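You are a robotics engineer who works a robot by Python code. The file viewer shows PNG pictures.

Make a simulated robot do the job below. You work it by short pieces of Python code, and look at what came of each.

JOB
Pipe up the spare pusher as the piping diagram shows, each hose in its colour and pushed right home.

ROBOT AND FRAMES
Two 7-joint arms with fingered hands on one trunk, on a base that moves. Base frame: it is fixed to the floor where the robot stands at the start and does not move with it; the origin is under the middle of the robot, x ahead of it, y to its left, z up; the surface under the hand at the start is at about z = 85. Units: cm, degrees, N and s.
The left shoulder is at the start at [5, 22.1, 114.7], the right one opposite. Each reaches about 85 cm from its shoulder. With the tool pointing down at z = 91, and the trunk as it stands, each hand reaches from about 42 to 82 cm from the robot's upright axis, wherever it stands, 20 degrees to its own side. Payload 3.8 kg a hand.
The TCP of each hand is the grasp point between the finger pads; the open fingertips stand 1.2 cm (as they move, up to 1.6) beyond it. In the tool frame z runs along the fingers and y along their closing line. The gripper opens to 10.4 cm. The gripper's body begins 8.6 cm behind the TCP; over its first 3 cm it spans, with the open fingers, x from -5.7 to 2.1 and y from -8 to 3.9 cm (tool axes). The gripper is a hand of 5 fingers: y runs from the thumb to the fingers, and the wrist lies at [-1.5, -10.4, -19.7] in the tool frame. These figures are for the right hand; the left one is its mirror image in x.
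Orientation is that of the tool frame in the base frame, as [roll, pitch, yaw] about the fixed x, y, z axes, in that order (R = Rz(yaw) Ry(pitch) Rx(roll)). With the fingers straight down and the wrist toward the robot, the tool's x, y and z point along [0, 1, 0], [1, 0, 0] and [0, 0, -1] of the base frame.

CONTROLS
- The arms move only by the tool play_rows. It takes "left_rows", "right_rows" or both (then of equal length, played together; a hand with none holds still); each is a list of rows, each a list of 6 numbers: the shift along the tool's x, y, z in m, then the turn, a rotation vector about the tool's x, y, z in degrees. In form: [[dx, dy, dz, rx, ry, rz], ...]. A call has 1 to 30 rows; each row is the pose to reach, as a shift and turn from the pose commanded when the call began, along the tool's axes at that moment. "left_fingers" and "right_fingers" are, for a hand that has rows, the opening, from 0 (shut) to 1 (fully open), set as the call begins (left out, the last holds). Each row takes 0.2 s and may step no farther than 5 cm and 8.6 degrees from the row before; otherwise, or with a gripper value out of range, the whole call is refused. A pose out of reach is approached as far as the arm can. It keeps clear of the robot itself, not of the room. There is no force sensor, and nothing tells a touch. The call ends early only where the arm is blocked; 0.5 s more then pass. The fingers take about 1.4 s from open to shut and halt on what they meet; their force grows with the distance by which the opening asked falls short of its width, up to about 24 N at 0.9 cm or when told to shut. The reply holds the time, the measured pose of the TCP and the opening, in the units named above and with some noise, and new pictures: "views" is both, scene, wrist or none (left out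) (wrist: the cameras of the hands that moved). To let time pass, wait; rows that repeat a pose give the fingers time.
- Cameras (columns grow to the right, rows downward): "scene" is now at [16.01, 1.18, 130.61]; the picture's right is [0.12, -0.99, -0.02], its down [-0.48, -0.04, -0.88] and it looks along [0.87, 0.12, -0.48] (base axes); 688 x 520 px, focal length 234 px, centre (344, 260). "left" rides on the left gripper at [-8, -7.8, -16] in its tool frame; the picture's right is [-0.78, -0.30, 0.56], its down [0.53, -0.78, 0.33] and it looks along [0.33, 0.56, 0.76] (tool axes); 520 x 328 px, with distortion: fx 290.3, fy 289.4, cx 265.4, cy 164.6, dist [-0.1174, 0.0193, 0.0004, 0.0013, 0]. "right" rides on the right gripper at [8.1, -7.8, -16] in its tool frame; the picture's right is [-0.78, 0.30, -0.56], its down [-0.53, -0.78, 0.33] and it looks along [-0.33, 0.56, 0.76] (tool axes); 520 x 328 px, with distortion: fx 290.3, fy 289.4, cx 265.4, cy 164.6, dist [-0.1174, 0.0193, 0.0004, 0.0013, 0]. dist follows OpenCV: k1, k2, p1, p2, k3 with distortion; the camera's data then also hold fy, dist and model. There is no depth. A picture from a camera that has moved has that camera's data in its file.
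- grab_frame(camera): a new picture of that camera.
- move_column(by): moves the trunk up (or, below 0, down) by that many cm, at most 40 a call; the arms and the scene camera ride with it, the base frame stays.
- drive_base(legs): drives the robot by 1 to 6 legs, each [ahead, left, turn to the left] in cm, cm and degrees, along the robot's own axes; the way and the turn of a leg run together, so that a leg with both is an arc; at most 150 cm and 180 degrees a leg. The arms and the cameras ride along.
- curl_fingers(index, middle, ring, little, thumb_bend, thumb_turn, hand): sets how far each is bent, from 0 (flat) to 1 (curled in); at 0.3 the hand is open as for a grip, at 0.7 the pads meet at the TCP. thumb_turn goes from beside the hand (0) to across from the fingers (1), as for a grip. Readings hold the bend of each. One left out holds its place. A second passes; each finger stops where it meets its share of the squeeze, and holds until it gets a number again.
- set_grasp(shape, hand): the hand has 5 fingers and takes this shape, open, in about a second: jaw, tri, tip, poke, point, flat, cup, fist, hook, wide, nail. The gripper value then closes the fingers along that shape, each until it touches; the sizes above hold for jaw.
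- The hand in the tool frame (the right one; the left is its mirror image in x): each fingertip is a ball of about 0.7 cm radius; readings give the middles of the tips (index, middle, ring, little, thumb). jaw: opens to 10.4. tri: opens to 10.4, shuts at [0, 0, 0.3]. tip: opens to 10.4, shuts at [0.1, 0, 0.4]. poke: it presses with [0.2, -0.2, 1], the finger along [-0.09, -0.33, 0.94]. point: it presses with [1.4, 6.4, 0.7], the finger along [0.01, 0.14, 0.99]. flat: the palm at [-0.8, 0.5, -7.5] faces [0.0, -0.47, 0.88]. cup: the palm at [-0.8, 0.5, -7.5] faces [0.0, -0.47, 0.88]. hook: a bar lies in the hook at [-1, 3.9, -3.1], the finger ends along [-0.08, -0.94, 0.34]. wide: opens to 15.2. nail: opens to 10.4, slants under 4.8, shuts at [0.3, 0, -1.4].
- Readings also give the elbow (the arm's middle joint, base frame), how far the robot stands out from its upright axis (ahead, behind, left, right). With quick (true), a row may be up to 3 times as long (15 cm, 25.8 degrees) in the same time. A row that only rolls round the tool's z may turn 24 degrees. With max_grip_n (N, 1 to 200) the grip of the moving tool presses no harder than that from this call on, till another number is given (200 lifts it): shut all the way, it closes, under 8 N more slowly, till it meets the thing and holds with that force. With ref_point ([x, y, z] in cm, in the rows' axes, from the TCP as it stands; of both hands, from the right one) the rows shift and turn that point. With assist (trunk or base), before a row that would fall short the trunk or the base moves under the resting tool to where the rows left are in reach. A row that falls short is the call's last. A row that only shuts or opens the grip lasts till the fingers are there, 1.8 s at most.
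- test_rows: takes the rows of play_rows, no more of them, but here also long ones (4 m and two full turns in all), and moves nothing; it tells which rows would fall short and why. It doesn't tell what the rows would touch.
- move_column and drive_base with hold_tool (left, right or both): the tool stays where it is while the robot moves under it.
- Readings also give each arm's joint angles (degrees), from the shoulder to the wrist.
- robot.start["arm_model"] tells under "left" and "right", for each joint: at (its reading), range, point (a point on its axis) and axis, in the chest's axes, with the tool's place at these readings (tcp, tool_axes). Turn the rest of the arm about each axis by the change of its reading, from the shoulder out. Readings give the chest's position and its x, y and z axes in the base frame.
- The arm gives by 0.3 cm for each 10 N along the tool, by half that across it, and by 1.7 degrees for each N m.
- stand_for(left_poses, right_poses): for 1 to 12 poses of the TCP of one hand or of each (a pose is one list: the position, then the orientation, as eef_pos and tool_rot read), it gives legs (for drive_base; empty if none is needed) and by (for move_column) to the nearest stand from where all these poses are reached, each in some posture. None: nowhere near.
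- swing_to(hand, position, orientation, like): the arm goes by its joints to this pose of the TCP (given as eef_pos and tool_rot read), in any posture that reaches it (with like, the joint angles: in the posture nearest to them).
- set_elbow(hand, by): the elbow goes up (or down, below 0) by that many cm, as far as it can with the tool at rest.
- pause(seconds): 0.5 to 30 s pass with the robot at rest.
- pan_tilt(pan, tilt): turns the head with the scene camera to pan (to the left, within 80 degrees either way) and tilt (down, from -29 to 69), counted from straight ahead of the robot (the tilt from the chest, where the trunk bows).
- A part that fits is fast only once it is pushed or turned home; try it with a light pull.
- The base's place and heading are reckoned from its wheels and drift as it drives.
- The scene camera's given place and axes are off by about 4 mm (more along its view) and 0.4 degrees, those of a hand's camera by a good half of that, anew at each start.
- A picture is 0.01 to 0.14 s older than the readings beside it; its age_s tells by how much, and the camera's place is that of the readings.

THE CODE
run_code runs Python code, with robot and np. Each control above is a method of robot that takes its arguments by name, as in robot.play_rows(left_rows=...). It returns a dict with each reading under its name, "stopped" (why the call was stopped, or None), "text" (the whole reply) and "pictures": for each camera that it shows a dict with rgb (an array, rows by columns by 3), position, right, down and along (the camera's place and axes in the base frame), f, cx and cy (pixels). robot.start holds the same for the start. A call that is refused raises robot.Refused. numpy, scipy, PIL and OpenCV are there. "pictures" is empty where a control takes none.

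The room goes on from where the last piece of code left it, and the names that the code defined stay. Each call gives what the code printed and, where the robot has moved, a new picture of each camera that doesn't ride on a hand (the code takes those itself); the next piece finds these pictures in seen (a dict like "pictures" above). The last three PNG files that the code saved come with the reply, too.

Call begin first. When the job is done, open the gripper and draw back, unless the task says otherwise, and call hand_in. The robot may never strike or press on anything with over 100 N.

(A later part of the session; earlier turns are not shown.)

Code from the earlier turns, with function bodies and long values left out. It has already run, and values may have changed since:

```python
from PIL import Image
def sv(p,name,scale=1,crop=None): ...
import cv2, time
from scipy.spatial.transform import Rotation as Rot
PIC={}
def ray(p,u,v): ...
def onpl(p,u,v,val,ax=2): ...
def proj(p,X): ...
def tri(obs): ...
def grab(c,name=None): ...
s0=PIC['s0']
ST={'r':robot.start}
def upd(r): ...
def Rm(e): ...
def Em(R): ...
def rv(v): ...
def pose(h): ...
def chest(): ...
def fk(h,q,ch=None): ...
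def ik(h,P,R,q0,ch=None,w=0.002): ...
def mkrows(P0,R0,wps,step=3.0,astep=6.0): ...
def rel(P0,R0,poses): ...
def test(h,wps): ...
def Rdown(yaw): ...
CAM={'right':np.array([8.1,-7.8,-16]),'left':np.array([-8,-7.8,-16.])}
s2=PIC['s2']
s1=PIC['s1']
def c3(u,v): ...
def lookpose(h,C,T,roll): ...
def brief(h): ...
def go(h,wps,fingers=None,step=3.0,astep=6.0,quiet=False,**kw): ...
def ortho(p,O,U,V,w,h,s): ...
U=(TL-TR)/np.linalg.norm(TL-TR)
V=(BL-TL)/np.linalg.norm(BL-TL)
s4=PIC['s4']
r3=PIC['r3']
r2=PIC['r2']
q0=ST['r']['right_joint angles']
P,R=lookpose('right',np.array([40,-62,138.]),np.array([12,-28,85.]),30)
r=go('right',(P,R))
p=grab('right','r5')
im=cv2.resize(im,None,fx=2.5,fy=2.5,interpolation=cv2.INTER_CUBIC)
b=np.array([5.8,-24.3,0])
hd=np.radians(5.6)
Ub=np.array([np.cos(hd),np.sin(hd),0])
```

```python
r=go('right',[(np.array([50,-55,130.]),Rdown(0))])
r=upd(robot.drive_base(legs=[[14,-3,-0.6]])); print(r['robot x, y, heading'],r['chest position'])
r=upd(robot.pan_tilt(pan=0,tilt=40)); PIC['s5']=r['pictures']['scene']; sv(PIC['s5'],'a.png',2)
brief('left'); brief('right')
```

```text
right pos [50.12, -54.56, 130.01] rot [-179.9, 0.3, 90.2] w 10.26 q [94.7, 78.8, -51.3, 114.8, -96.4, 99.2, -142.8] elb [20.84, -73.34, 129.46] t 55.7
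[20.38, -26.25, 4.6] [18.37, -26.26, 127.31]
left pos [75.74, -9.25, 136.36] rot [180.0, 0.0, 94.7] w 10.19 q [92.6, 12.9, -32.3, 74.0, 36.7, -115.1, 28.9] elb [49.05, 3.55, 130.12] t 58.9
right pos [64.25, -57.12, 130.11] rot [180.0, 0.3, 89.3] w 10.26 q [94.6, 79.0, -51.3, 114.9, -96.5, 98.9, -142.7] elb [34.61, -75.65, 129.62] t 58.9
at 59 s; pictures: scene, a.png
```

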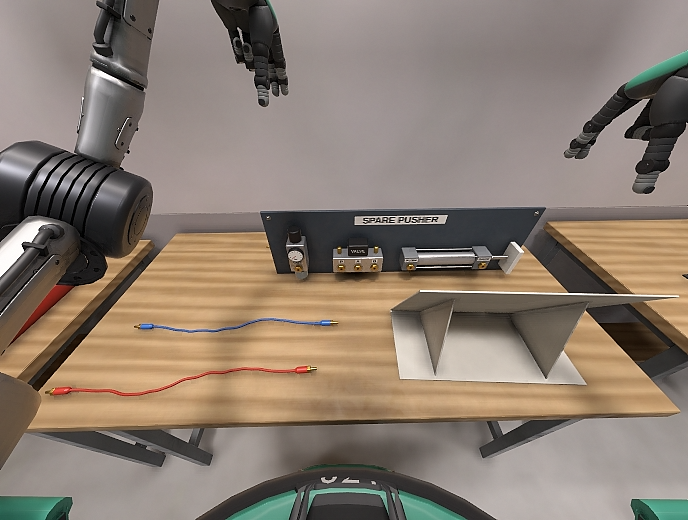

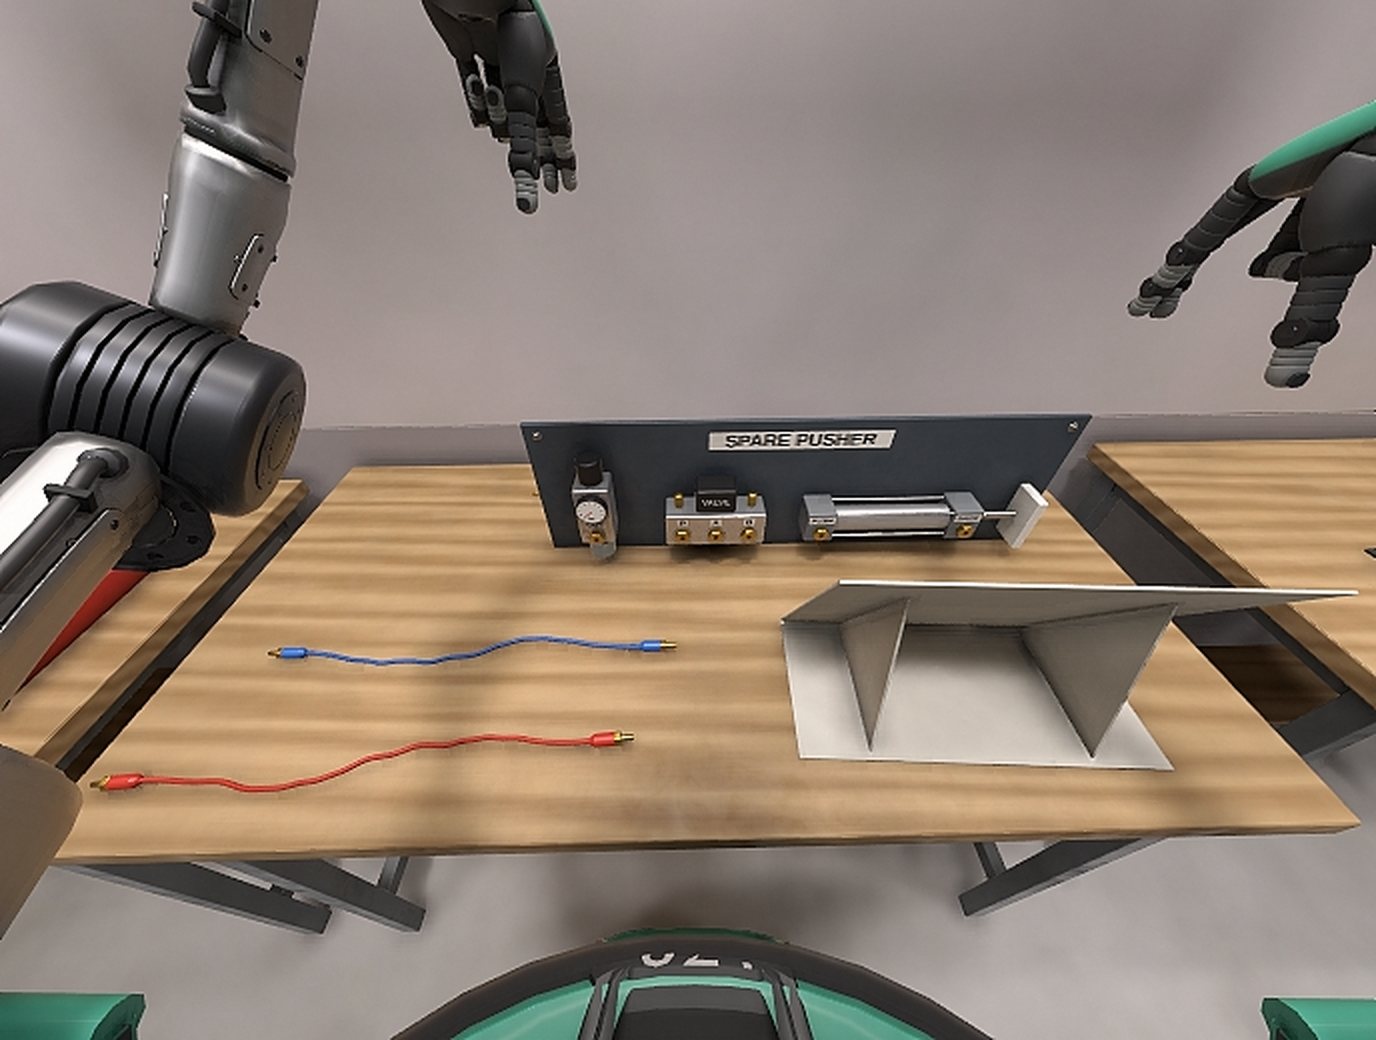

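```python
from scipy.spatial import cKDTree
s5=PIC['s5']
print('check after drive: px predicted vs seen')
for n,X,(u,v) in (('OUT',(78.29,-6.92,93.05),(596,538)),('P',(79.55,-19.59,93.17),(682,536)),('PUSH',(81.16,-39.95,93.59),(822,534)),('TL',(56.76,-35.65,111.55),(840,582)),('pTL',(84.08,2.17,108.62),(521,424)),('pTR',(90.4,-73.77,109.57),(1091,416))):
    print(n,proj(s5,np.array(X))*2,(u,v), onpl(s5,u/2,v/2,X[0],0))
PSI=4.8; O=np.array([83.6,2.4,0.]); 
def frame():
    global U,V,Z,RT
    RT=rv([0,0,PSI]); U,V,Z=RT[:,0],RT[:,1],RT[:,2]
frame()
def T2B(u,v,z): return O+RT@np.array([u,v,z],float)
def B2T(X): return (np.asarray(X)-O)@RT
def boxpts(lo,hi,s=0.7):
    g=[np.linspace(a,b,max(2,int((b-a)/s)+1)) for a,b in zip(lo,hi)]
    P=np.stack(np.meshgrid(*g,indexing='ij'),-1).reshape(-1,3); return P
def quadpts(A,B,C,s=0.7):
    A,B,C=map(np.array,(A,B,C))
    a=np.linspace(0,1,int(np.linalg.norm(B-A)/s)+2); b=np.linspace(0,1,int(np.linalg.norm(C-A)/s)+2)
    return (A+a[:,None,None]*(B-A)+b[None,:,None]*(C-A)).reshape(-1,3)
sTL,sTR,sBL,sFL=[B2T(x) for x in ((56.9,-35.6,111.6),(59.7,-78.3,111.6),(71.5,-34.8,86.3),(52.6,-35.8,86))]
print(sTL,sTR,sBL,sFL)
def scene_build():
    global OBS
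    OBS={'panel':np.r_[boxpts((0,-76.5,86),(1,0,109.7)),boxpts((0,-76.5,86),(8,0,87))],
     'reg':boxpts((-6.3,-12.3,87),(0,-7,105)),'valve':np.r_[boxpts((-5.2,-34.5,91),(0,-20,96.5)),boxpts((-4.5,-33,96),(0,-21,100))],
     'cyl':np.r_[boxpts((-5.2,-66,91),(0,-40,97)),boxpts((-8,-75,88),(0,-72,101))],
     'stand':np.r_[quadpts(sTL,sTR,sBL),quadpts(sFL,sFL+(sTR-sTL),sBL),boxpts((-31,-47,86),(-26,-45,106)),boxpts((-31,-73,86),(-26,-71,106))]}
    OBS={k:cKDTree(v) for k,v in OBS.items()}
scene_build()
def handsph(h,w=3.0):
    y=w/2+0.7
    S=[(0.9,y,0.4,.75),(-0.9,y,0.4,.75),(0,-y,0.25,.8),(0.9,y+1.2,-2,1.0),(-0.9,y+1.2,-2,1.0),(0.9,y/2+3,-4.5,1.1),(-0.9,y/2+3,-4.5,1.1),(0,-y-1.0,-1.8,1.2),(0,-y/2-3,-4.5,1.6),(0.2,-3.5,-7.5,2.3),
       (-2.6,1.5,-3.8,1.1),(-4.2,1.2,-4.8,1.1),(-2.6,3.2,-5.5,1.2),(-4.4,2.8,-6.2,1.2),(0.6,2.2,-8.3,1.8),(-1.8,2.2,-8.3,1.8),(-4,1.8,-8.6,1.8),(-0.3,-1.5,-10.3,2.6),(-3.2,-1.5,-10.3,2.6),(-1.5,-5,-12.6,3.8),(-1.5,-7.5,-16,4.5),(-1.5,-10.4,-19.7,5.8),
       (8.5,-8.4,-16.9,3.2),(5.5,-9.5,-18,1.5)]
    S=np.array(S,float)
    if h=='left': S[:,0]*=-1
    return S
ZT=86.0
def clear(h,P,R,w=3.0,q=None,skiptips=False):
    S=handsph(h,w)
    if skiptips: S=S[3:]
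    X=P+S[:,:3]@R.T; rad=S[:,3]; nm=['h%d'%(i+3*skiptips) for i in range(len(S))]
    if q is not None:
        _,_,pts=fk(h,q); t=np.linspace(0,1,9)[:-1,None]
        X=np.r_[X,pts[3]+(pts[5]-pts[3])*t]; rad=np.r_[rad,7.5,5.5,[4.0]*6]; nm+=['fa%d'%i for i in range(8)]
    Xt=B2T(X); out={}
    for k,t in OBS.items():
        d=t.query(Xt)[0]-rad; i=d.argmin(); out[k]=(round(float(d[i]),1),nm[i])
    d=Xt[:,2]-ZT-rad; i=d.argmin(); out['table']=(round(float(d[i]),1),nm[i])
    d=23-Xt[:,0]-rad; i=d.argmin(); out['wall']=(round(float(d[i]),1),nm[i])
    return out
def mincl(c): k=min(c,key=lambda k:c[k][0]); return (k,)+c[k]
def pathcheck(h,wps,w=3.0,skiptips=False,verbose=True):
    if isinstance(wps,tuple): wps=[wps]
    P0,R0=pose(h); q=np.array(ST['r'][h+'_joint angles']); worst=None; we=0
    for i,(P,R) in enumerate(mkrows(P0,R0,wps,3,8)):
        q,e,ea=ik(h,P,R,q,w=0.01); we=max(we,e+ea)
        m=mincl(clear(h,P,R,w,q,skiptips))
        if worst is None or m[1]<worst[1]: worst=m+(i,)
    if verbose: print('path: worst clearance',worst,'ik err',round(we,2),'q end',q)
    return worst,we,q
for C,T in (((-30,-8,108),(-6,-20,93)),((-28,-20,112),(-6,-24,93)),((-22,5,106),(-6,-18,93))):
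  q0=ST['r']['left_joint angles']
  for roll in range(0,360,30):
    P,R=lookpose('left',T2B(*C),T2B(*T),roll)
    best=min((ik('left',P,R,q) for q in (q0,[60,40,-40,90,60,-50,40])),key=lambda s:s[1]+s[2])
    if best[1]+best[2]<1: print(C,roll,B2T(P),Em(R),best[0],mincl(clear('left',P,R,3,best[0])))
```

```text
check after drive: px predicted vs seen
OUT [589.83 540.67] (596, 538) [78.29 -7.93 93.68]
P [676.67 539.07] (682, 536) [ 79.55 -20.39  93.86]
PUSH [816.44 537.36] (822, 534) [ 81.16 -40.62  94.32]
TL [839.59 583.56] (840, 582) [ 56.76 -35.64 111.75]
pTL [517.41 424.21] (521, 424) [ 84.08   1.65 108.68]
pTR [1087.05  417.75] (1091, 416) [ 90.4  -74.12 109.85]
[-29.79 -35.63 111.6 ] [-30.57 -78.42 111.6 ] [-15.17 -36.06  86.3 ] [-34.09 -35.47  86.  ]
(-30, -8, 108) 0 [-16.21 -18.86  99.47] [ -76.32   49.09 -115.65] [-19.65 -22.    -8.59 116.34  11.04 -25.49  92.61] ('table', 6.2, 'h16')
(-30, -8, 108) 30 [-17.04 -18.44  97.81] [ -94.6    73.99 -147.04] [-16.68 -22.     1.29 113.68  45.44 -33.71  34.19] ('table', 5.7, 'h13')
(-30, -8, 108) 60 [-17.33 -17.23  96.38] [163.47  72.23  98.6 ] [ -6.94  22.97 -17.13 110.85  46.86 -16.99  47.17] ('table', 6.5, 'fa0')
(-30, -8, 108) 90 [-17.01 -15.55  95.55] [148.91  47.    70.82] [ 11.66  48.4  -37.29 108.61  53.57  -9.87  38.98] ('reg', 6.5, 'h6')
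(-30, -8, 108) 120 [-16.15 -13.85  95.56] [151.2   20.95  57.24] [  4.35  19.71  -7.24 107.53  61.92 -50.95 -20.38] ('reg', 5.1, 'h13')
(-30, -8, 108) 150 [-15.   -12.59  96.39] [159.22  -3.95  43.56] [ 41.94  56.57 -57.61 107.91  69.64 -29.15 -13.18] ('reg', 4.2, 'h13')
(-30, -8, 108) 180 [-13.86 -12.1   97.82] [174.28 -25.7   24.72] [ 52.42  53.77 -63.84 109.64  60.46 -42.47 -26.98] ('reg', 4.7, 'h11')
(-30, -8, 108) 210 [-13.03 -12.52  99.48] [-159.33  -39.73   -4.74] [ 62.62  49.76 -73.25 112.26  49.34 -53.6  -38.97] ('reg', 5.4, 'h1')
(-30, -8, 108) 240 [-12.74 -13.73 100.92] [-125.34  -39.07  -41.59] [ 72.02  44.97 -85.53 115.11  37.25 -62.41 -50.  ] ('reg', 5.3, 'h2')
(-30, -8, 108) 270 [-13.07 -15.41 101.74] [-99.95 -24.16 -70.07] [  81.35   39.41 -101.    117.4    24.79  -68.87  -59.77] ('reg', 5.9, 'h2')
(-30, -8, 108) 330 [-15.07 -18.37 100.91] [ -78.02   23.01 -101.78] [-16.87 -22.   -16.13 118.12 -21.33 -36.16 149.71] ('table', 7.6, 'fa0')
(-28, -20, 112) 30 [-14.34 -26.21  99.53] [-101.26   58.27 -128.93] [  5.7    3.13 -42.09 107.47 -42.49 -59.24 162.07] ('table', 4.8, 'fa0')
(-28, -20, 112) 60 [-15.4  -25.48  98.14] [-148.46   68.82  168.5 ] [-13.75 -21.97 -17.61 112.26 -19.86 -32.8   81.73] ('table', 7.3, 'fa0')
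(-28, -20, 112) 90 [-15.99 -23.98  97.14] [170.78  55.26 112.24] [ -4.37  -1.12 -20.17 114.83  -0.95 -42.49  60.87] ('table', 4.5, 'fa0')
(-28, -20, 112) 120 [-15.95 -22.11  96.79] [162.61  33.24  86.74] [ 19.66  32.36 -40.68 114.41  14.34 -46.67  64.28] ('reg', 7.0, 'h13')
(-28, -20, 112) 150 [-15.29 -20.38  97.2 ] [165.6   10.66  68.19] [ 41.29  41.17 -56.23 111.13  33.07 -50.13  41.31] ('reg', 5.3, 'h13')
(-28, -20, 112) 180 [-14.18 -19.24  98.24] [175.56  -9.83  48.58] [ 56.55  38.82 -65.7  105.92  45.17 -59.04  13.87] ('reg', 6.1, 'h11')
(-28, -20, 112) 210 [-12.92 -19.01  99.65] [-166.64  -25.04   23.47] [ 67.57  32.2  -73.47 100.2   49.36 -69.3   -9.86] ('valve', 5.8, 'h1')
(-28, -20, 112) 240 [-11.86 -19.75 101.04] [-141.59  -30.34   -8.01] [ 76.27  24.49 -82.46  95.45  49.26 -77.26 -30.03] ('valve', 5.4, 'h1')
(-28, -20, 112) 270 [-11.26 -21.25 102.04] [-117.32  -23.23  -38.79] [ 74.22  16.84 -82.99  92.93  39.39 -87.52 -53.42] ('valve', 5.3, 'h1')
(-28, -20, 112) 300 [-11.31 -23.11 102.38] [-100.8    -6.94  -62.85] [ 81.37  12.31 -96.67  93.34  36.79 -88.91 -68.81] ('stand', 2.3, 'h21')
(-28, -20, 112) 330 [-11.97 -24.85 101.98] [-91.91  14.03 -81.97] [  9.29 -22.   -33.29  96.57 129.21  75.02  23.97] ('stand', -0.0, 'h21')
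(-22, 5, 106) 0 [-15.15 -11.26  97.66] [ -72.09   66.9  -149.62] [  9.09 -18.75  30.77  95.02  62.39 -77.65  25.1 ] ('reg', 4.4, 'h5')
(-22, 5, 106) 30 [-15.05 -10.27  96.04] [173.83  82.24  84.89] [ 16.06  -9.26  29.83  82.29  69.43 -84.09  -4.51] ('reg', 3.4, 'h5')
(-22, 5, 106) 60 [-14.16  -9.02  94.92] [142.62  56.47  42.01] [ 23.2    0.22  23.84  71.52  73.18 -88.59 -31.17] ('reg', 2.2, 'h6')
(-22, 5, 106) 90 [-12.7   -7.84  94.62] [144.74  29.35  30.63] [ 29.47   7.36  15.19  66.09  73.98 -91.03 -55.07] ('reg', 1.5, 'h12')
(-22, 5, 106) 120 [-11.08  -7.04  95.2 ] [151.73   3.02  19.76] [ 32.84  12.68   5.43  68.33  73.16 -90.84 -75.52] ('reg', 0.5, 'h13')
(-22, 5, 106) 150 [-9.72 -6.84 96.51] [164.26 -21.21   4.86] [ 38.93  36.2  -29.09  77.21  94.44 -70.73 -90.75] ('reg', 0.3, 'h11')
(-22, 5, 106) 180 [-9.   -7.29 98.21] [-172.65  -39.94  -20.04] [  42.22   44.08  -39.67   89.48   88.34  -61.95 -104.25] ('reg', 1.7, 'h2')
(-22, 5, 106) 210 [-9.09 -8.27 99.83] [-136.13  -45.48  -58.17] [  35.54   44.7   -36.17  101.97   70.39  -59.33 -117.74] ('reg', 0.9, 'h2')
(-22, 5, 106) 240 [ -9.99  -9.52 100.94] [-103.97  -33.77  -91.98] [  68.87   61.05  -85.7   111.85   57.45  -31.19 -112.35] ('reg', 2.0, 'h2')
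(-22, 5, 106) 270 [-11.44 -10.71 101.25] [ -85.77  -12.26 -112.14] [  2.97 -12.27   6.61 116.57  26.91 -72.93 150.73] ('reg', 3.7, 'h0')
(-22, 5, 106) 300 [-13.06 -11.51 100.67] [ -75.75   13.01 -124.94] [ -4.42  -0.14   2.62 114.65  43.36 -54.09 121.35] ('reg', 4.5, 'h0')
(-22, 5, 106) 330 [-14.42 -11.71  99.36] [ -70.42   39.76 -135.37] [  1.4  -22.    23.16 106.71  52.79 -68.6   61.72] ('reg', 5.2, 'h3')
at 59 s; pictures: none, as the robot has not moved
```

```python
def shot(c,name=None,n=4,verbose=False):
    ps=[grab(c) for _ in range(n)]
    p=dict(ps[0]); p['rgb']=np.clip(np.mean([x['rgb'].astype(float) for x in ps],0)+0.5,0,255).astype(np.uint8)
    p['position']=np.mean([x['position'] for x in ps],0)
    M=np.mean([np.c_[x['right'],x['down'],x['along']] for x in ps],0); u,_,vt=np.linalg.svd(M); M=u@vt
    p['right'],p['down'],p['along']=M.T; p['cam']=c
    if verbose: print([x['position'] for x in ps],[x['along']*100 for x in ps])
    if name: PIC[name]=p
    return p
def safego(h,wps,mind=2.0,w=3.0,skiptips=False,**kw):
    worst,we,q=pathcheck(h,wps,w,skiptips)
    if worst[1]<mind or we>1.0: print('NOT MOVED'); return None
    return go(h,wps,**kw)
r=upd(robot.play_rows(left_rows=[[0]*6]*3,left_fingers=0.3,right_rows=[[0]*6]*3,right_fingers=0.3))
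P,R=lookpose('left',T2B(-28,-20,112),T2B(-6,-21,93),180)
r=safego('left',[(P+[-3,3,14],R),(P,R)])
r=upd(robot.pause(seconds=0.5))
p=shot('left','L1',verbose=True); sv(p,'a.png',2.5)
```

```text
path: worst clearance ('reg', 4.6, 'h13', 13) ik err 0.01 q end [ 36.39  29.87 -42.75 109.13  31.41 -71.8    9.39]
left pos [70.48, -16.32, 98.16] rot [175.3, -8.9, 57.1] w 3.15 q [45.4, 36.5, -53.7, 109.3, 36.1, -67.0, 17.3] elb [37.76, 13.04, 110.43] t 64.6
[array([ 57.3 , -19.75, 112.06]), array([ 57.3 , -19.75, 112.06]), array([ 57.3 , -19.75, 112.06]), array([ 57.3 , -19.75, 112.06])] [array([ 75.63,   3.37, -65.35]), array([ 75.63,   3.37, -65.35]), array([ 75.63,   3.37, -65.35]), array([ 75.63,   3.37, -65.35])]
at 65 s; pictures: scene, a.png
```

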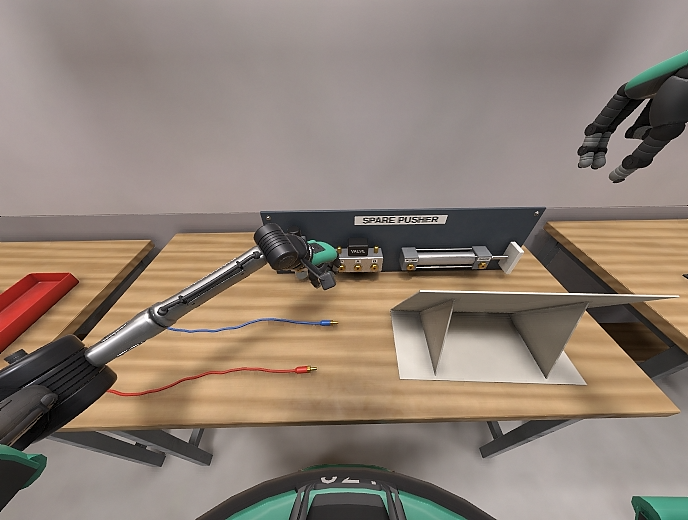

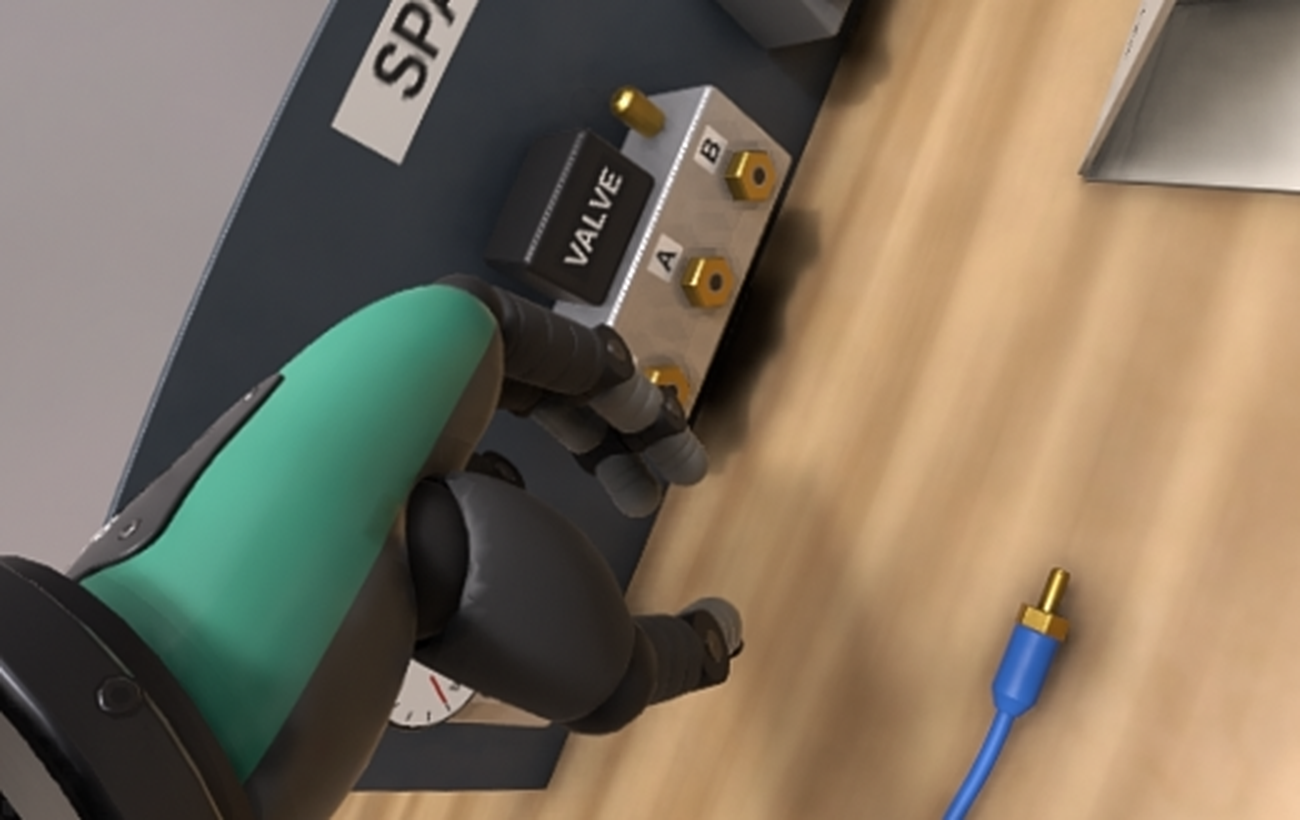

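```python
def aim(h,C,T,roll,px=None):
    # camera at C, target T shown at pixel px
    P,R=lookpose(h,C,T,roll)
    if px is None: return P,R
    a=np.array([(px[0]-265.4)/290,(px[1]-164.6)/290,1.]); a/=np.linalg.norm(a)
    M=CM[h]; c=M@a; c0=M[:,2]
    Rr=Rot.align_vectors([c0],[c])[0].as_matrix()
    R=R@Rr
    return C-R@CAM[h],R
def orth(M): u,_,vt=np.linalg.svd(M); return u@vt
CM={'left':orth(np.array([[-0.78,-0.30,0.56],[0.53,-0.78,0.33],[0.33,0.56,0.76]]).T),'right':orth(np.array([[-0.78,0.30,-0.56],[-0.53,-0.78,0.33],[-0.33,0.56,0.76]]).T)}
def view(h,name,C,T,roll,px=None,mind=2.5,via=None):
    P,R=aim(h,T2B(*C),T2B(*T),roll,px)
    wps=[(P,R)] if via is None else via+[(P,R)]
    r=safego(h,wps,mind,quiet=True)
    if r is None: return None
    upd(robot.pause(seconds=0.5)); brief(h)
    return shot(h,name,n=1)
def sheet(names,fn,s=1.6,cols=2):
    rows=(len(names)+cols-1)//cols; w,h=int(520*s),int(328*s)
    W=Image.new('RGB',(w*cols,h*rows))
    for i,n in enumerate(names):
        if n in PIC: W.paste(Image.fromarray(PIC[n]['rgb']).resize((w,h),Image.LANCZOS),(w*(i%cols),h*(i//cols)))
    W.save(fn)
view('left','L2',(-34,-14,108),(-6,-18,93.5),110,(370,110))
view('left','L3',(-33,-2,104),(-6,-18,93.5),100,(380,140))
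view('left','L4',(-26,-12,122),(-6,-20,93.5),130,(370,130))
view('left','L5',(-22,-30,120),(-6,-24,93.5),200,(380,170))
view('left','L6',(-18,-22,122),(-6,-22,93.5),240,(380,200))
view('left','L7',(-24,-42,128),(-6,-50,93.5),150,(370,140))
sheet(['L2','L3','L4','L5','L6','L7'],'a.png')
```

```text
path: worst clearance ('reg', 4.8, 'h13', 0) ik err 0.02 q end [ -5.92  41.04 -28.58 129.33 -17.93 -52.06  81.64]
left pos [63.63, -8.19, 94.54] rot [155.0, 23.5, 103.3] w 3.15 q [-4.3, 43.7, -30.6, 129.7, -18.3, -53.1, 84.9] elb [19.15, 15.08, 104.9] t 68.2
path: worst clearance ('table', 6.6, 'h2', 0) ik err 0.02 q end [ -5.21  54.21 -20.29 110.78 -20.98  -3.04  87.82]
left pos [68.22, -2.69, 94.82] rot [138.2, 20.2, 72.1] w 3.15 q [-4.9, 53.8, -20.7, 110.5, -22.1, -2.8, 88.9] elb [19.56, 19.04, 109.04] t 70.0
path: worst clearance ('reg', 7.0, 'h3', 2) ik err 0.06 q end [ 42.91  57.39 -44.37 124.57  44.28 -70.95  64.37]
left pos [66.87, -7.35, 104.89] rot [177.3, 16.5, 97.5] w 3.15 q [48.3, 60.1, -50.4, 124.5, 45.9, -68.4, 66.9] elb [31.77, 21.22, 117.33] t 72.4
path: worst clearance ('reg', 4.8, 'h1', 2) ik err 0.01 q end [ 74.54  22.04 -70.9   95.86  33.95 -89.8   39.44]
left pos [75.11, -18.73, 107.64] rot [178.4, -20.3, 76.7] w 3.15 q [74.1, 22.0, -70.7, 96.4, 33.3, -90.3, 39.3] elb [47.11, 6.82, 119.54] t 74.7
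path: worst clearance ('panel', 1.8, 'h4', 6) ik err 0.02 q end [ 78.49  15.94 -65.15  69.07  65.09 -74.1  -25.84]
NOT MOVED
path: worst clearance ('panel', 6.8, 'h4', 0) ik err 0.0 q end [ 70.5    1.52 -62.26  88.04  35.15 -91.06  65.52]
left pos [70.84, -36.61, 110.99] rot [-178.9, 10.1, 88.4] w 3.15 q [70.8, 1.8, -62.6, 88.1, 35.7, -90.9, 66.2] elb [48.63, -3.36, 117.98] t 77.1
at 77 s; pictures: scene, a.png
```

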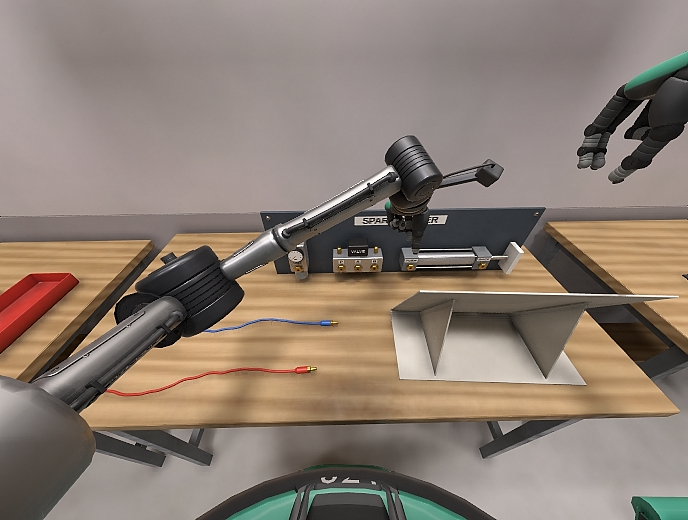

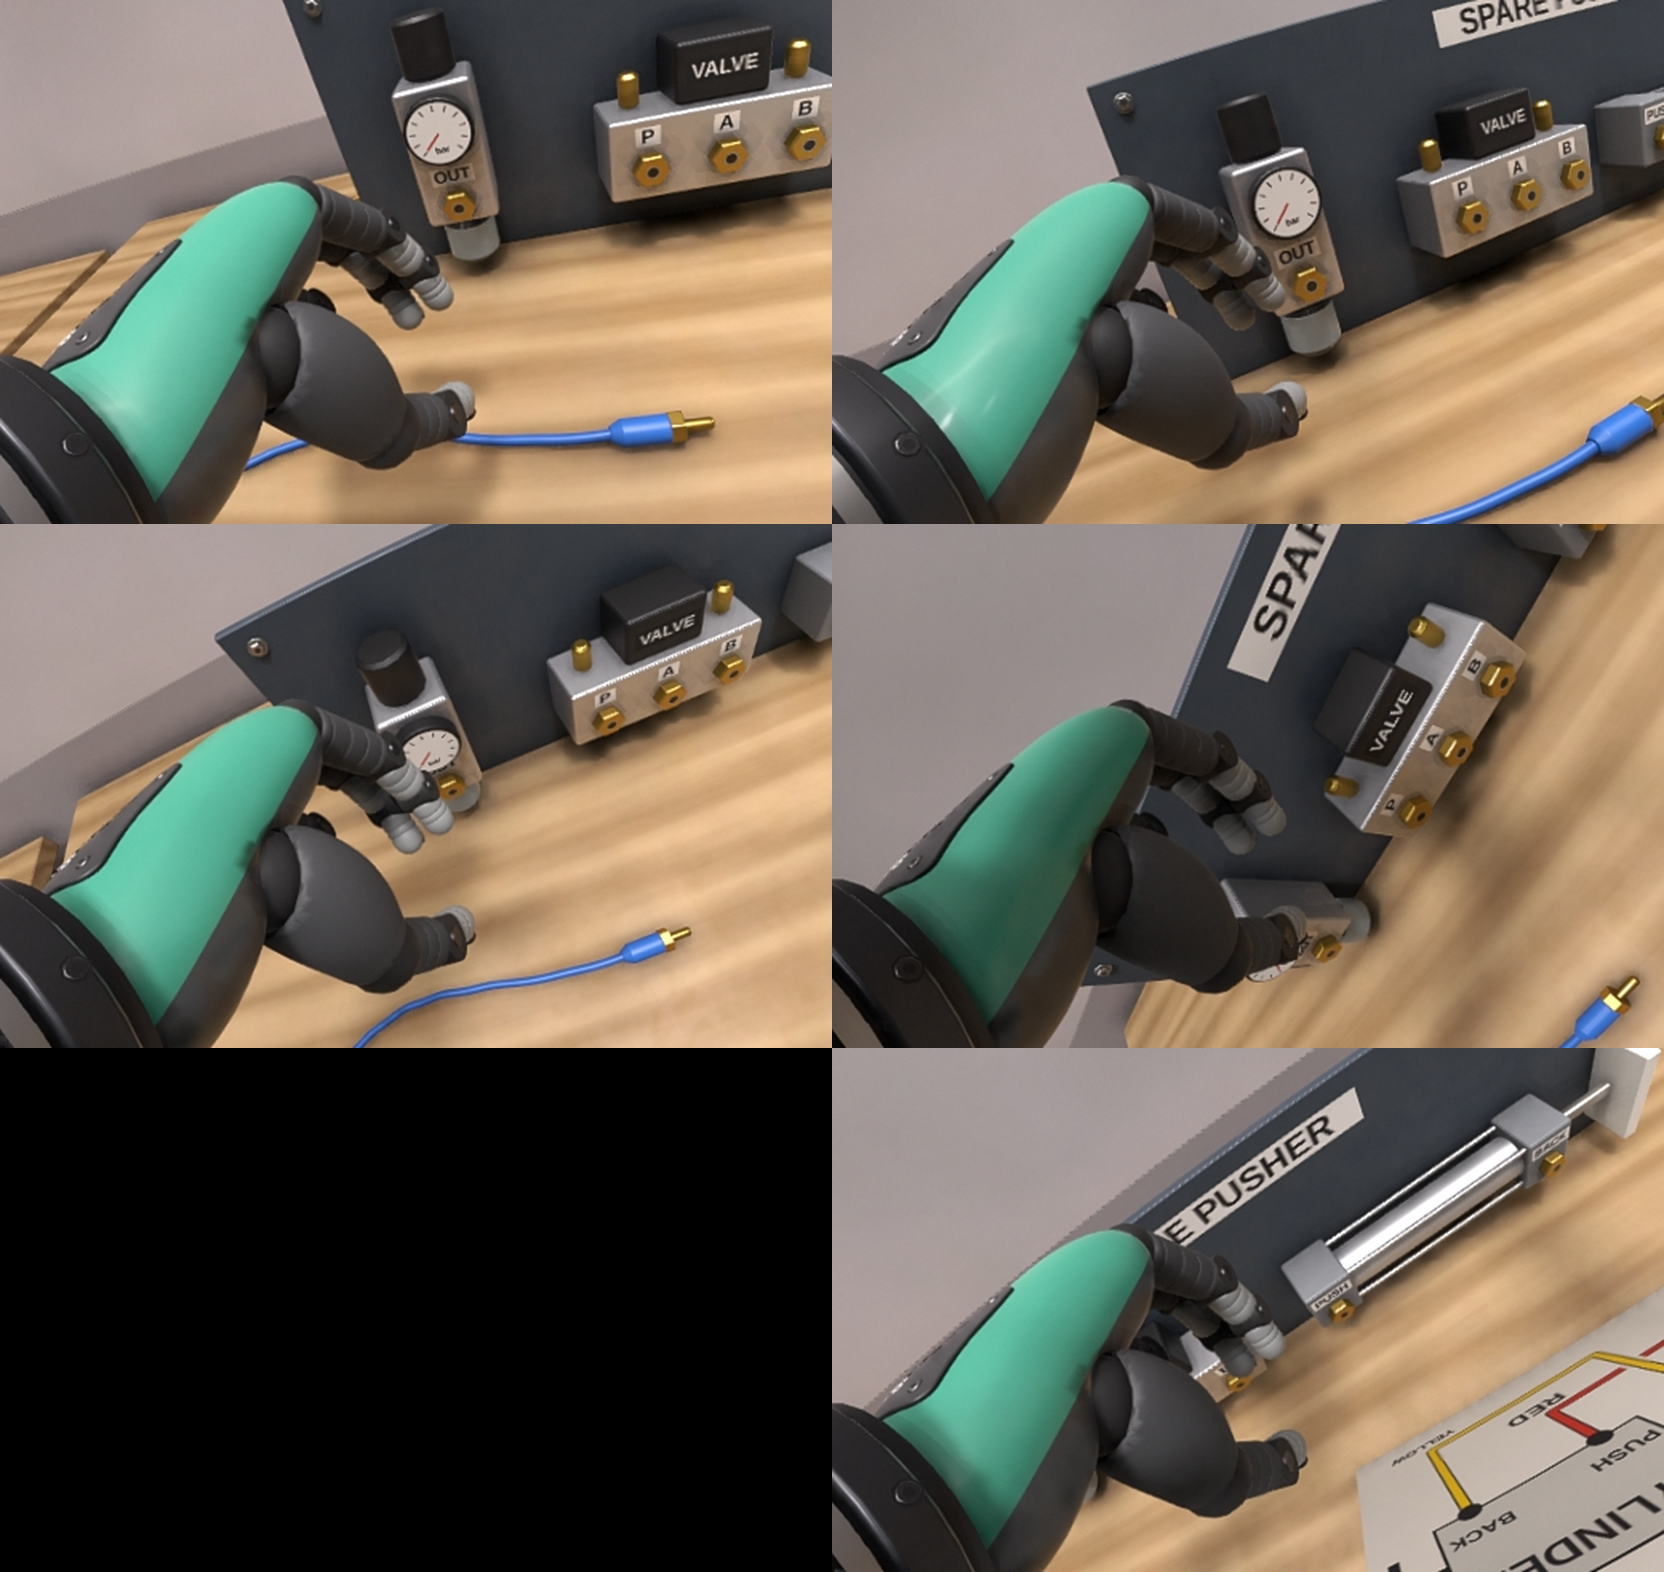

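```python
P0,R0=pose('left')
view('left','L6',(-24,-24,108),(-6,-48,93.5),120,(400,130),via=[(T2B(-16,-22,112),R0)])
view('left','L8',(-22,-14,118),(-6,-40,93.5),100,(380,150))
LPARK=(T2B(-22,15,118),Rdown(0))
r=safego('left',[LPARK])
def findview(h,C,T,px,rolls=range(0,360,20)):
    q0=ST['r'][h+'_joint angles']
    for roll in rolls:
        P,R=aim(h,T2B(*C),T2B(*T),roll,px)
        best=min((ik(h,P,R,q) for q in (q0,[70,40,-60,90,-60,70,-60] if h=='right' else [70,40,-60,90,60,-70,60])),key=lambda s:s[1]+s[2])
        if best[1]+best[2]<1: print(C,roll,B2T(P),Em(R),best[0],mincl(clear(h,P,R,3,best[0])))
findview('right',(-32,-24,108),(-6,-20,93.5),(150,120))
findview('right',(-24,-52,126),(-6,-50,93.5),(150,130))
sheet(['L6','L8'],'a.png')
```

```text
path: worst clearance ('valve', 1.2, 'h1', 13) ik err 0.03 q end [ 57.99  29.34 -73.18  88.44  36.81 -15.54  18.7 ]
NOT MOVED
path: worst clearance ('reg', 2.0, 'h11', 6) ik err 0.03 q end [ 46.88  40.23 -49.1   97.72  70.57 -41.75  13.91]
NOT MOVED
path: worst clearance ('stand', 8.7, 'h7', 0) ik err 0.02 q end [ 45.86  96.89 -28.44 117.41  88.96 -66.69  21.23]
left pos [60.52, 15.7, 117.96] rot [179.8, 0.0, 90.1] w 3.15 q [41.7, 97.4, -24.9, 116.8, 89.4, -65.8, 21.0] elb [18.72, 25.16, 130.9] t 81.2
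(-32, -24, 108) 0 [-16.92 -12.88 102.39] [-87.6    9.98 -78.24] [  81.07    9.04 -106.35  104.95 -163.     78.39  111.57] ('stand', 2.9, 'fa0')
(-32, -24, 108) 20 [-15.35 -14.24 104.83] [-89.84  27.34 -88.7 ] [ 53.84  12.2  -78.04 106.19   0.39 -80.32 -77.58] ('stand', 2.3, 'fa0')
(-32, -24, 108) 40 [-13.99 -16.5  106.65] [ -96.89   43.89 -102.58] [ 127.06   -8.23 -136.56  108.35 -143.7    53.15 -171.  ] ('reg', 6.5, 'h1')
(-32, -24, 108) 60 [-13.   -19.39 107.63] [-113.82   57.88 -125.58] [ 112.69   11.26 -123.93  111.18 -152.87   62.51 -171.  ] ('reg', 7.1, 'h1')
(-32, -24, 108) 80 [-12.5  -22.56 107.65] [-148.05   64.39 -165.54] [  94.12   26.26 -106.82  114.35 -163.     68.45 -170.4 ] ('stand', 6.4, 'fa6')
(-32, -24, 108) 100 [-12.55 -25.62 106.71] [177.12  58.33 153.9 ] [ 35.34  21.58 -50.75 117.51  -5.04 -71.23 -20.97] ('stand', 2.6, 'fa6')
(-32, -24, 108) 120 [-13.15 -28.21 104.92] [159.62  44.51 130.35] [ 128.8    10.83 -146.    120.2  -163.     58.98  -88.22] ('stand', 1.9, 'h21')
(-32, -24, 108) 240 [-21.16 -24.02  91.73] [-178.86  -52.39   48.3 ] [ 101.28    4.73 -146.    116.46 -163.     80.56   32.34] ('table', 4.0, 'h1')
(-32, -24, 108) 260 [-21.66 -20.85  91.7 ] [-149.5   -57.88   14.29] [  94.98    5.33 -139.79  113.3  -163.     81.82   45.89] ('table', 2.9, 'h13')
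(-32, -24, 108) 280 [-21.6  -17.79  92.65] [-119.79  -52.78  -20.08] [  89.39    5.85 -132.38  110.2  -163.     82.37   58.2 ] ('table', 2.3, 'h13')
(-32, -24, 108) 300 [-21.   -15.2   94.44] [-101.83  -40.26  -42.97] [  85.3     5.94 -125.1   107.56 -163.     82.1    70.76] ('table', 3.3, 'h13')
(-32, -24, 108) 320 [-19.93 -13.39  96.86] [-92.73 -24.52 -57.63] [  82.69    6.19 -118.18  105.68 -163.     81.24   83.71] ('stand', 3.1, 'fa0')
(-32, -24, 108) 340 [-18.51 -12.58  99.62] [-88.53  -7.49 -68.53] [  81.35    7.1  -111.84  104.78 -163.     79.96   97.23] ('stand', 2.8, 'fa0')
(-24, -52, 126) 0 [-21.76 -45.5  107.69] [-132.08  -20.66  -29.  ] [  65.95   74.82  -63.87  133.79 -114.68   84.27   -1.  ] ('stand', -0.9, 'h15')
(-24, -52, 126) 20 [-19.78 -43.48 108.91] [-125.54  -13.24  -48.42] [  67.88   67.11  -63.08  129.73 -112.78   87.86   19.96] ('stand', -1.1, 'h16')
(-24, -52, 126) 40 [-17.29 -42.37 110.36] [-121.97   -4.21  -66.48] [  70.19   60.66  -62.34  123.9  -110.88   89.28   38.79] ('stand', 1.9, 'h16')
(-24, -52, 126) 60 [-14.6  -42.31 111.85] [-121.35    5.47  -83.99] [  72.4    55.96  -61.44  117.16 -109.29   88.99   55.64] ('stand', 5.7, 'h14')
(-24, -52, 126) 80 [-12.02 -43.3  113.22] [-123.75   14.88 -101.92] [  74.19   53.02  -60.27  110.28 -108.15   87.6    71.  ] ('stand', 8.7, 'h14')
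(-24, -52, 126) 100 [ -9.87 -45.24 114.29] [-129.29   23.04 -121.24] [  75.28   51.74  -58.79  104.   -107.47   85.61   85.53] ('panel', 9.6, 'h1')
(-24, -52, 126) 120 [ -8.41 -47.87 114.94] [-137.9    28.89 -142.54] [  75.41   51.98  -56.89   98.96 -107.27   83.38   99.88] ('panel', 8.0, 'h1')
(-24, -52, 126) 140 [ -7.81 -50.89 115.08] [-148.75   31.38 -165.5 ] [  74.37   53.68  -54.53   95.74 -107.46   81.07  114.67] ('panel', 7.3, 'h1')
(-24, -52, 126) 220 [-13.85 -59.76 111.2 ] [-179.03    8.23  111.32] [  76.42   77.25  -66.4   104.78 -105.02   64.74 -170.54] ('panel', 10.0, 'h4')
(-24, -52, 126) 240 [-16.54 -59.82 109.7 ] [-179.27   -1.46   93.79] [  75.46   83.41  -68.9   111.18 -107.17   62.78 -147.79] ('stand', 7.9, 'h7')
(-24, -52, 126) 260 [-19.12 -58.82 108.33] [-176.55  -10.77   75.99] [  75.26   88.38  -71.89  118.08 -110.12   62.44 -123.64] ('stand', 5.1, 'h7')
(-24, -52, 126) 280 [-21.27 -56.89 107.26] [-170.85  -18.76   57.02] [  65.27   91.41  -64.54  124.75 -113.1    63.9   -98.54] ('stand', 3.1, 'h7')
(-24, -52, 126) 300 [-22.73 -54.26 106.62] [-162.37  -24.41   36.38] [  64.57   91.65  -65.43  130.38 -115.39   67.4   -73.13] ('stand', 1.0, 'h11')
(-24, -52, 126) 320 [-23.33 -51.24 106.47] [-151.94  -26.8    14.35] [  64.44   88.59  -65.52  134.15 -116.43   72.72  -48.07] ('stand', -1.1, 'h16')
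(-24, -52, 126) 340 [-22.99 -48.19 106.84] [-141.24  -25.46   -7.89] [  64.8    82.56  -64.8   135.37 -116.07   78.83  -23.85] ('stand', -0.8, 'h16')
at 81 s; pictures: scene, a.png
```

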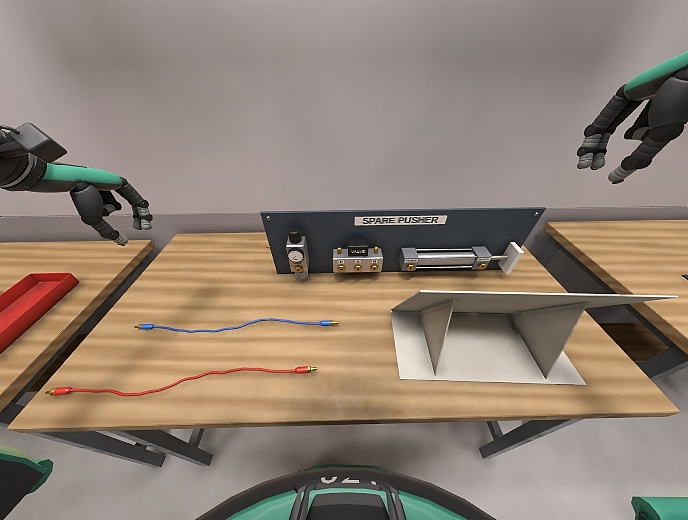

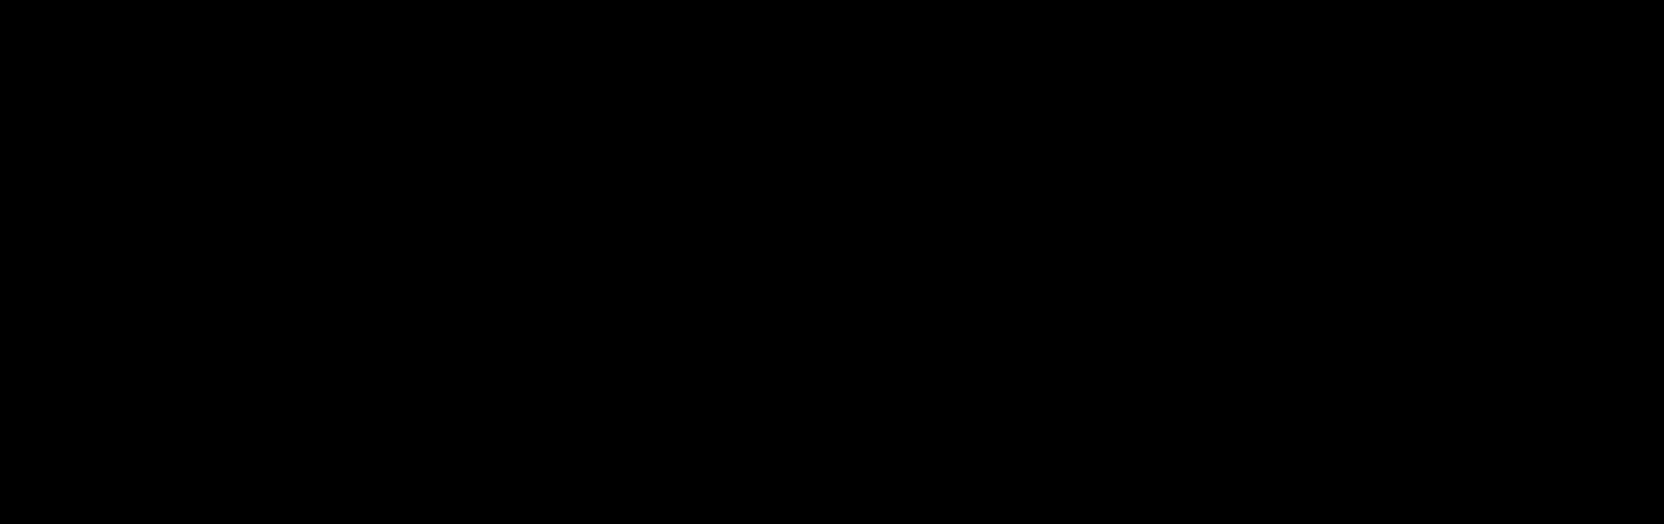

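```python
def now(h,w=3.0):
    P,R=pose(h); c=clear(h,P,R,w,ST['r'][h+'_joint angles']); print('  now',B2T(P),c)
view('right','R1',(-24,-52,127),(-6,-50,93.5),240,(150,130),mind=4); now('right')
view('right','R2',(-26,-36,127),(-6,-30,93.5),270,(150,130),mind=4); now('right')
view('right','R3',(-22,-42,128),(-6,-40,93.5),310,(150,130),mind=3); now('right')
sheet(['R1','R2','R3'],'a.png')
findview('right',(-14,-42,128),(-6,-42,93.5),(150,130))
findview('right',(-26,-22,120),(-6,-22,93.5),(150,130))
```

```text
path: worst clearance ('stand', 8.5, 'h7', 6) ik err 0.01 q end [  76.39   82.55  -67.77  110.24 -105.79   65.13 -150.73]
right pos [72.26, -58.87, 110.68] rot [-178.8, -0.4, 95.6] w 3.11 q [73.6, 82.4, -64.8, 109.9, -105.9, 65.2, -151.3] elb [33.35, -76.34, 126.36] t 83.6
  now [-16.43 -60.11 110.68] {'panel': (12.3, 'h6'), 'reg': (46.0, 'h22'), 'valve': (28.9, 'h0'), 'cyl': (14.9, 'h1'), 'stand': (8.5, 'h7'), 'table': (23.5, 'h1'), 'wall': (34.1, 'h6')}
path: worst clearance ('stand', 2.7, 'h7', 6) ik err 0.01 q end [  70.21   68.84  -67.11  132.57 -124.23   77.49  -83.69]
NOT MOVED
  now [-16.43 -60.11 110.68] {'panel': (12.3, 'h6'), 'reg': (46.0, 'h22'), 'valve': (28.9, 'h0'), 'cyl': (14.9, 'h1'), 'stand': (8.5, 'h7'), 'table': (23.5, 'h1'), 'wall': (34.1, 'h6')}
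path: worst clearance ('stand', 2.8, 'h11', 7) ik err 0.01 q end [  71.57   71.58  -65.65  130.11 -116.36   86.88  -63.13]
NOT MOVED
  now [-16.43 -60.11 110.68] {'panel': (12.3, 'h6'), 'reg': (46.0, 'h22'), 'valve': (28.9, 'h0'), 'cyl': (14.9, 'h1'), 'stand': (8.5, 'h7'), 'table': (23.5, 'h1'), 'wall': (34.1, 'h6')}
(-14, -42, 128) 0 [-18.63 -43.22 109.04] [-153.84  -10.3    20.27] [  82.83   57.8   -73.8   112.92 -106.23   98.23  -52.64] ('stand', 5.7, 'h11')
(-14, -42, 128) 20 [-18.52 -40.14 109.06] [-149.28  -10.72   -0.06] [  83.63   52.89  -74.84  112.68 -103.96  100.47  -27.91] ('stand', 4.2, 'h13')
(-14, -42, 128) 40 [-17.39 -37.29 109.33] [-144.87   -9.56  -20.33] [  85.14   46.79  -76.21  109.2  -101.36  101.01   -4.92] ('stand', 3.8, 'h13')
(-14, -42, 128) 60 [-15.38 -35.   109.79] [-141.16   -6.97  -40.36] [ 86.99  40.53 -77.56 102.98 -98.95  99.98  15.55] ('stand', 5.0, 'h13')
(-14, -42, 128) 80 [-12.72 -33.56 110.41] [-138.57   -3.28  -60.08] [ 88.89  34.79 -78.66  94.76 -96.99  97.9   33.38] ('stand', 8.2, 'h16')
(-14, -42, 128) 100 [ -9.75 -33.13 111.1 ] [-137.38    1.05  -79.6 ] [ 90.66  29.9  -79.45  85.34 -95.55  95.3   49.  ] ('panel', 7.6, 'h2')
(-14, -42, 128) 120 [ -6.81 -33.78 111.78] [-137.7     5.54  -99.11] [ 92.2   26.03 -79.98  75.54 -94.56  92.53  63.11] ('panel', 5.3, 'h2')
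(-14, -42, 128) 140 [ -4.27 -35.41 112.37] [-139.53    9.65 -118.84] [ 93.45  23.37 -80.25  66.33 -94.01  89.82  76.52] ('panel', 4.0, 'h2')
(-14, -42, 128) 160 [ -2.42 -37.84 112.8 ] [-142.7    12.9  -138.96] [ 94.24  22.25 -80.14  58.9  -94.08  87.37  90.12] ('panel', 2.1, 'h1')
(-14, -42, 128) 180 [ -1.5  -40.78 113.01] [-146.86   14.87 -159.45] [ 94.28  23.15 -79.2   54.77 -95.24  85.43 104.94] ('panel', 1.4, 'h1')
(-14, -42, 128) 280 [-10.38 -50.87 110.95] [-163.4     3.41   99.37] [  84.82   51.87  -71.01   86.77 -107.83   86.55 -152.83] ('panel', 5.7, 'h6')
(-14, -42, 128) 300 [-13.31 -50.22 110.27] [-163.     -1.07   79.89] [  82.21   56.82  -69.7    96.07 -109.25   89.33 -128.77] ('panel', 7.7, 'h5')
(-14, -42, 128) 320 [-15.86 -48.59 109.68] [-161.12   -5.15   60.29] [  84.7    60.39  -74.43  104.05 -107.81   90.74 -103.29] ('stand', 8.5, 'h2')
(-14, -42, 128) 340 [-17.7  -46.16 109.25] [-157.95   -8.36   40.43] [  83.12   60.47  -73.56  109.9  -107.63   94.74  -78.04] ('stand', 7.2, 'h2')
(-26, -22, 120) 0 [-18.7  -14.08 103.68] [-118.8   -17.81  -55.52] [  71.01    8.04  -82.1   101.07 -139.7    99.48   51.69] ('stand', 0.5, 'fa0')
(-26, -22, 120) 20 [-16.34 -13.19 105.45] [-114.36   -6.6   -72.48] [  70.9     4.61  -77.85   94.85 -139.94   97.47   66.42] ('stand', 0.6, 'fa0')
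(-26, -22, 120) 40 [-13.89 -13.36 107.31] [-113.38    5.36  -88.51] [  70.81    2.62  -73.12   89.78 -141.01   95.38   80.53] ('stand', 0.7, 'fa0')
(-26, -22, 120) 60 [-11.63 -14.57 109.02] [-115.83   17.13 -105.02] [  70.09    2.    -67.73   86.5  -143.23   93.74   94.27] ('stand', 0.6, 'fa0')
(-26, -22, 120) 80 [ -9.83 -16.68 110.37] [-122.12   27.64 -123.45] [  74.52    5.4   -68.86   85.45 -139.22   89.15  112.81] ('stand', 1.8, 'fa0')
(-26, -22, 120) 100 [ -8.72 -19.43 111.21] [-132.77   35.54 -145.07] [ 90.24  13.03 -84.93  86.79  55.65 -76.75 -40.81] ('reg', 6.3, 'h4')
(-26, -22, 120) 120 [ -8.43 -22.49 111.43] [-147.17   39.22 -169.88] [ 86.91  18.07 -80.42  90.34  51.19 -77.79 -24.11] ('panel', 6.3, 'h1')
(-26, -22, 120) 140 [ -8.99 -25.49 111.01] [-162.39   37.65  164.61] [ 114.86   21.   -113.37   95.59 -111.45   56.79 -171.  ] ('panel', 6.4, 'h1')
(-26, -22, 120) 160 [-10.34 -28.07 109.99] [-174.78   31.31  141.54] [  87.13   30.68  -82.87  101.92 -132.52   76.56 -162.26] ('panel', 7.3, 'h4')
(-26, -22, 120) 180 [-12.3  -29.92 108.5 ] [177.16  21.69 121.91] [  82.21   35.81  -80.07  108.61 -137.62   79.86 -142.02] ('stand', 6.8, 'fa0')
(-26, -22, 120) 200 [-14.66 -30.81 106.73] [173.2   10.3  104.78] [  93.2    40.24  -95.12  114.93 -135.38   76.48 -112.31] ('stand', 7.9, 'h20')
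(-26, -22, 120) 220 [-17.12 -30.64 104.87] [172.78  -1.7   88.73] [  88.32   42.07  -93.71  120.17 -139.74   81.97  -90.14] ('stand', 4.9, 'h19')
(-26, -22, 120) 240 [-19.38 -29.43 103.17] [175.77 -13.34  72.32] [  84.13   41.13  -93.36  123.6  -142.65   87.59  -67.22] ('stand', 2.6, 'h19')
(-26, -22, 120) 260 [-21.17 -27.32 101.81] [-177.62  -23.59   54.19] [  80.7    37.49  -93.47  124.7  -143.83   92.86  -44.04] ('stand', 1.6, 'h18')
(-26, -22, 120) 280 [-22.28 -24.57 100.97] [-167.1   -31.16   33.31] [  77.76   31.83  -93.1   123.28 -143.48   97.15  -21.47] ('stand', 2.6, 'h16')
(-26, -22, 120) 300 [-22.58 -21.51 100.75] [-153.4   -34.64    9.81] [  75.14   25.24  -91.65  119.58 -142.29   99.97   -0.41] ('stand', 2.6, 'fa0')
(-26, -22, 120) 320 [-22.01 -18.51 101.18] [-139.03  -33.17  -14.26] [  73.03   18.68  -89.17  114.17 -141.01  101.16   18.7 ] ('stand', 1.4, 'fa0')
(-26, -22, 120) 340 [-20.67 -15.93 102.19] [-127.01  -27.12  -36.34] [  71.64   12.82  -85.91  107.75 -140.09  100.87   35.94] ('stand', 0.7, 'fa0')
at 84 s; pictures: scene, a.png
```

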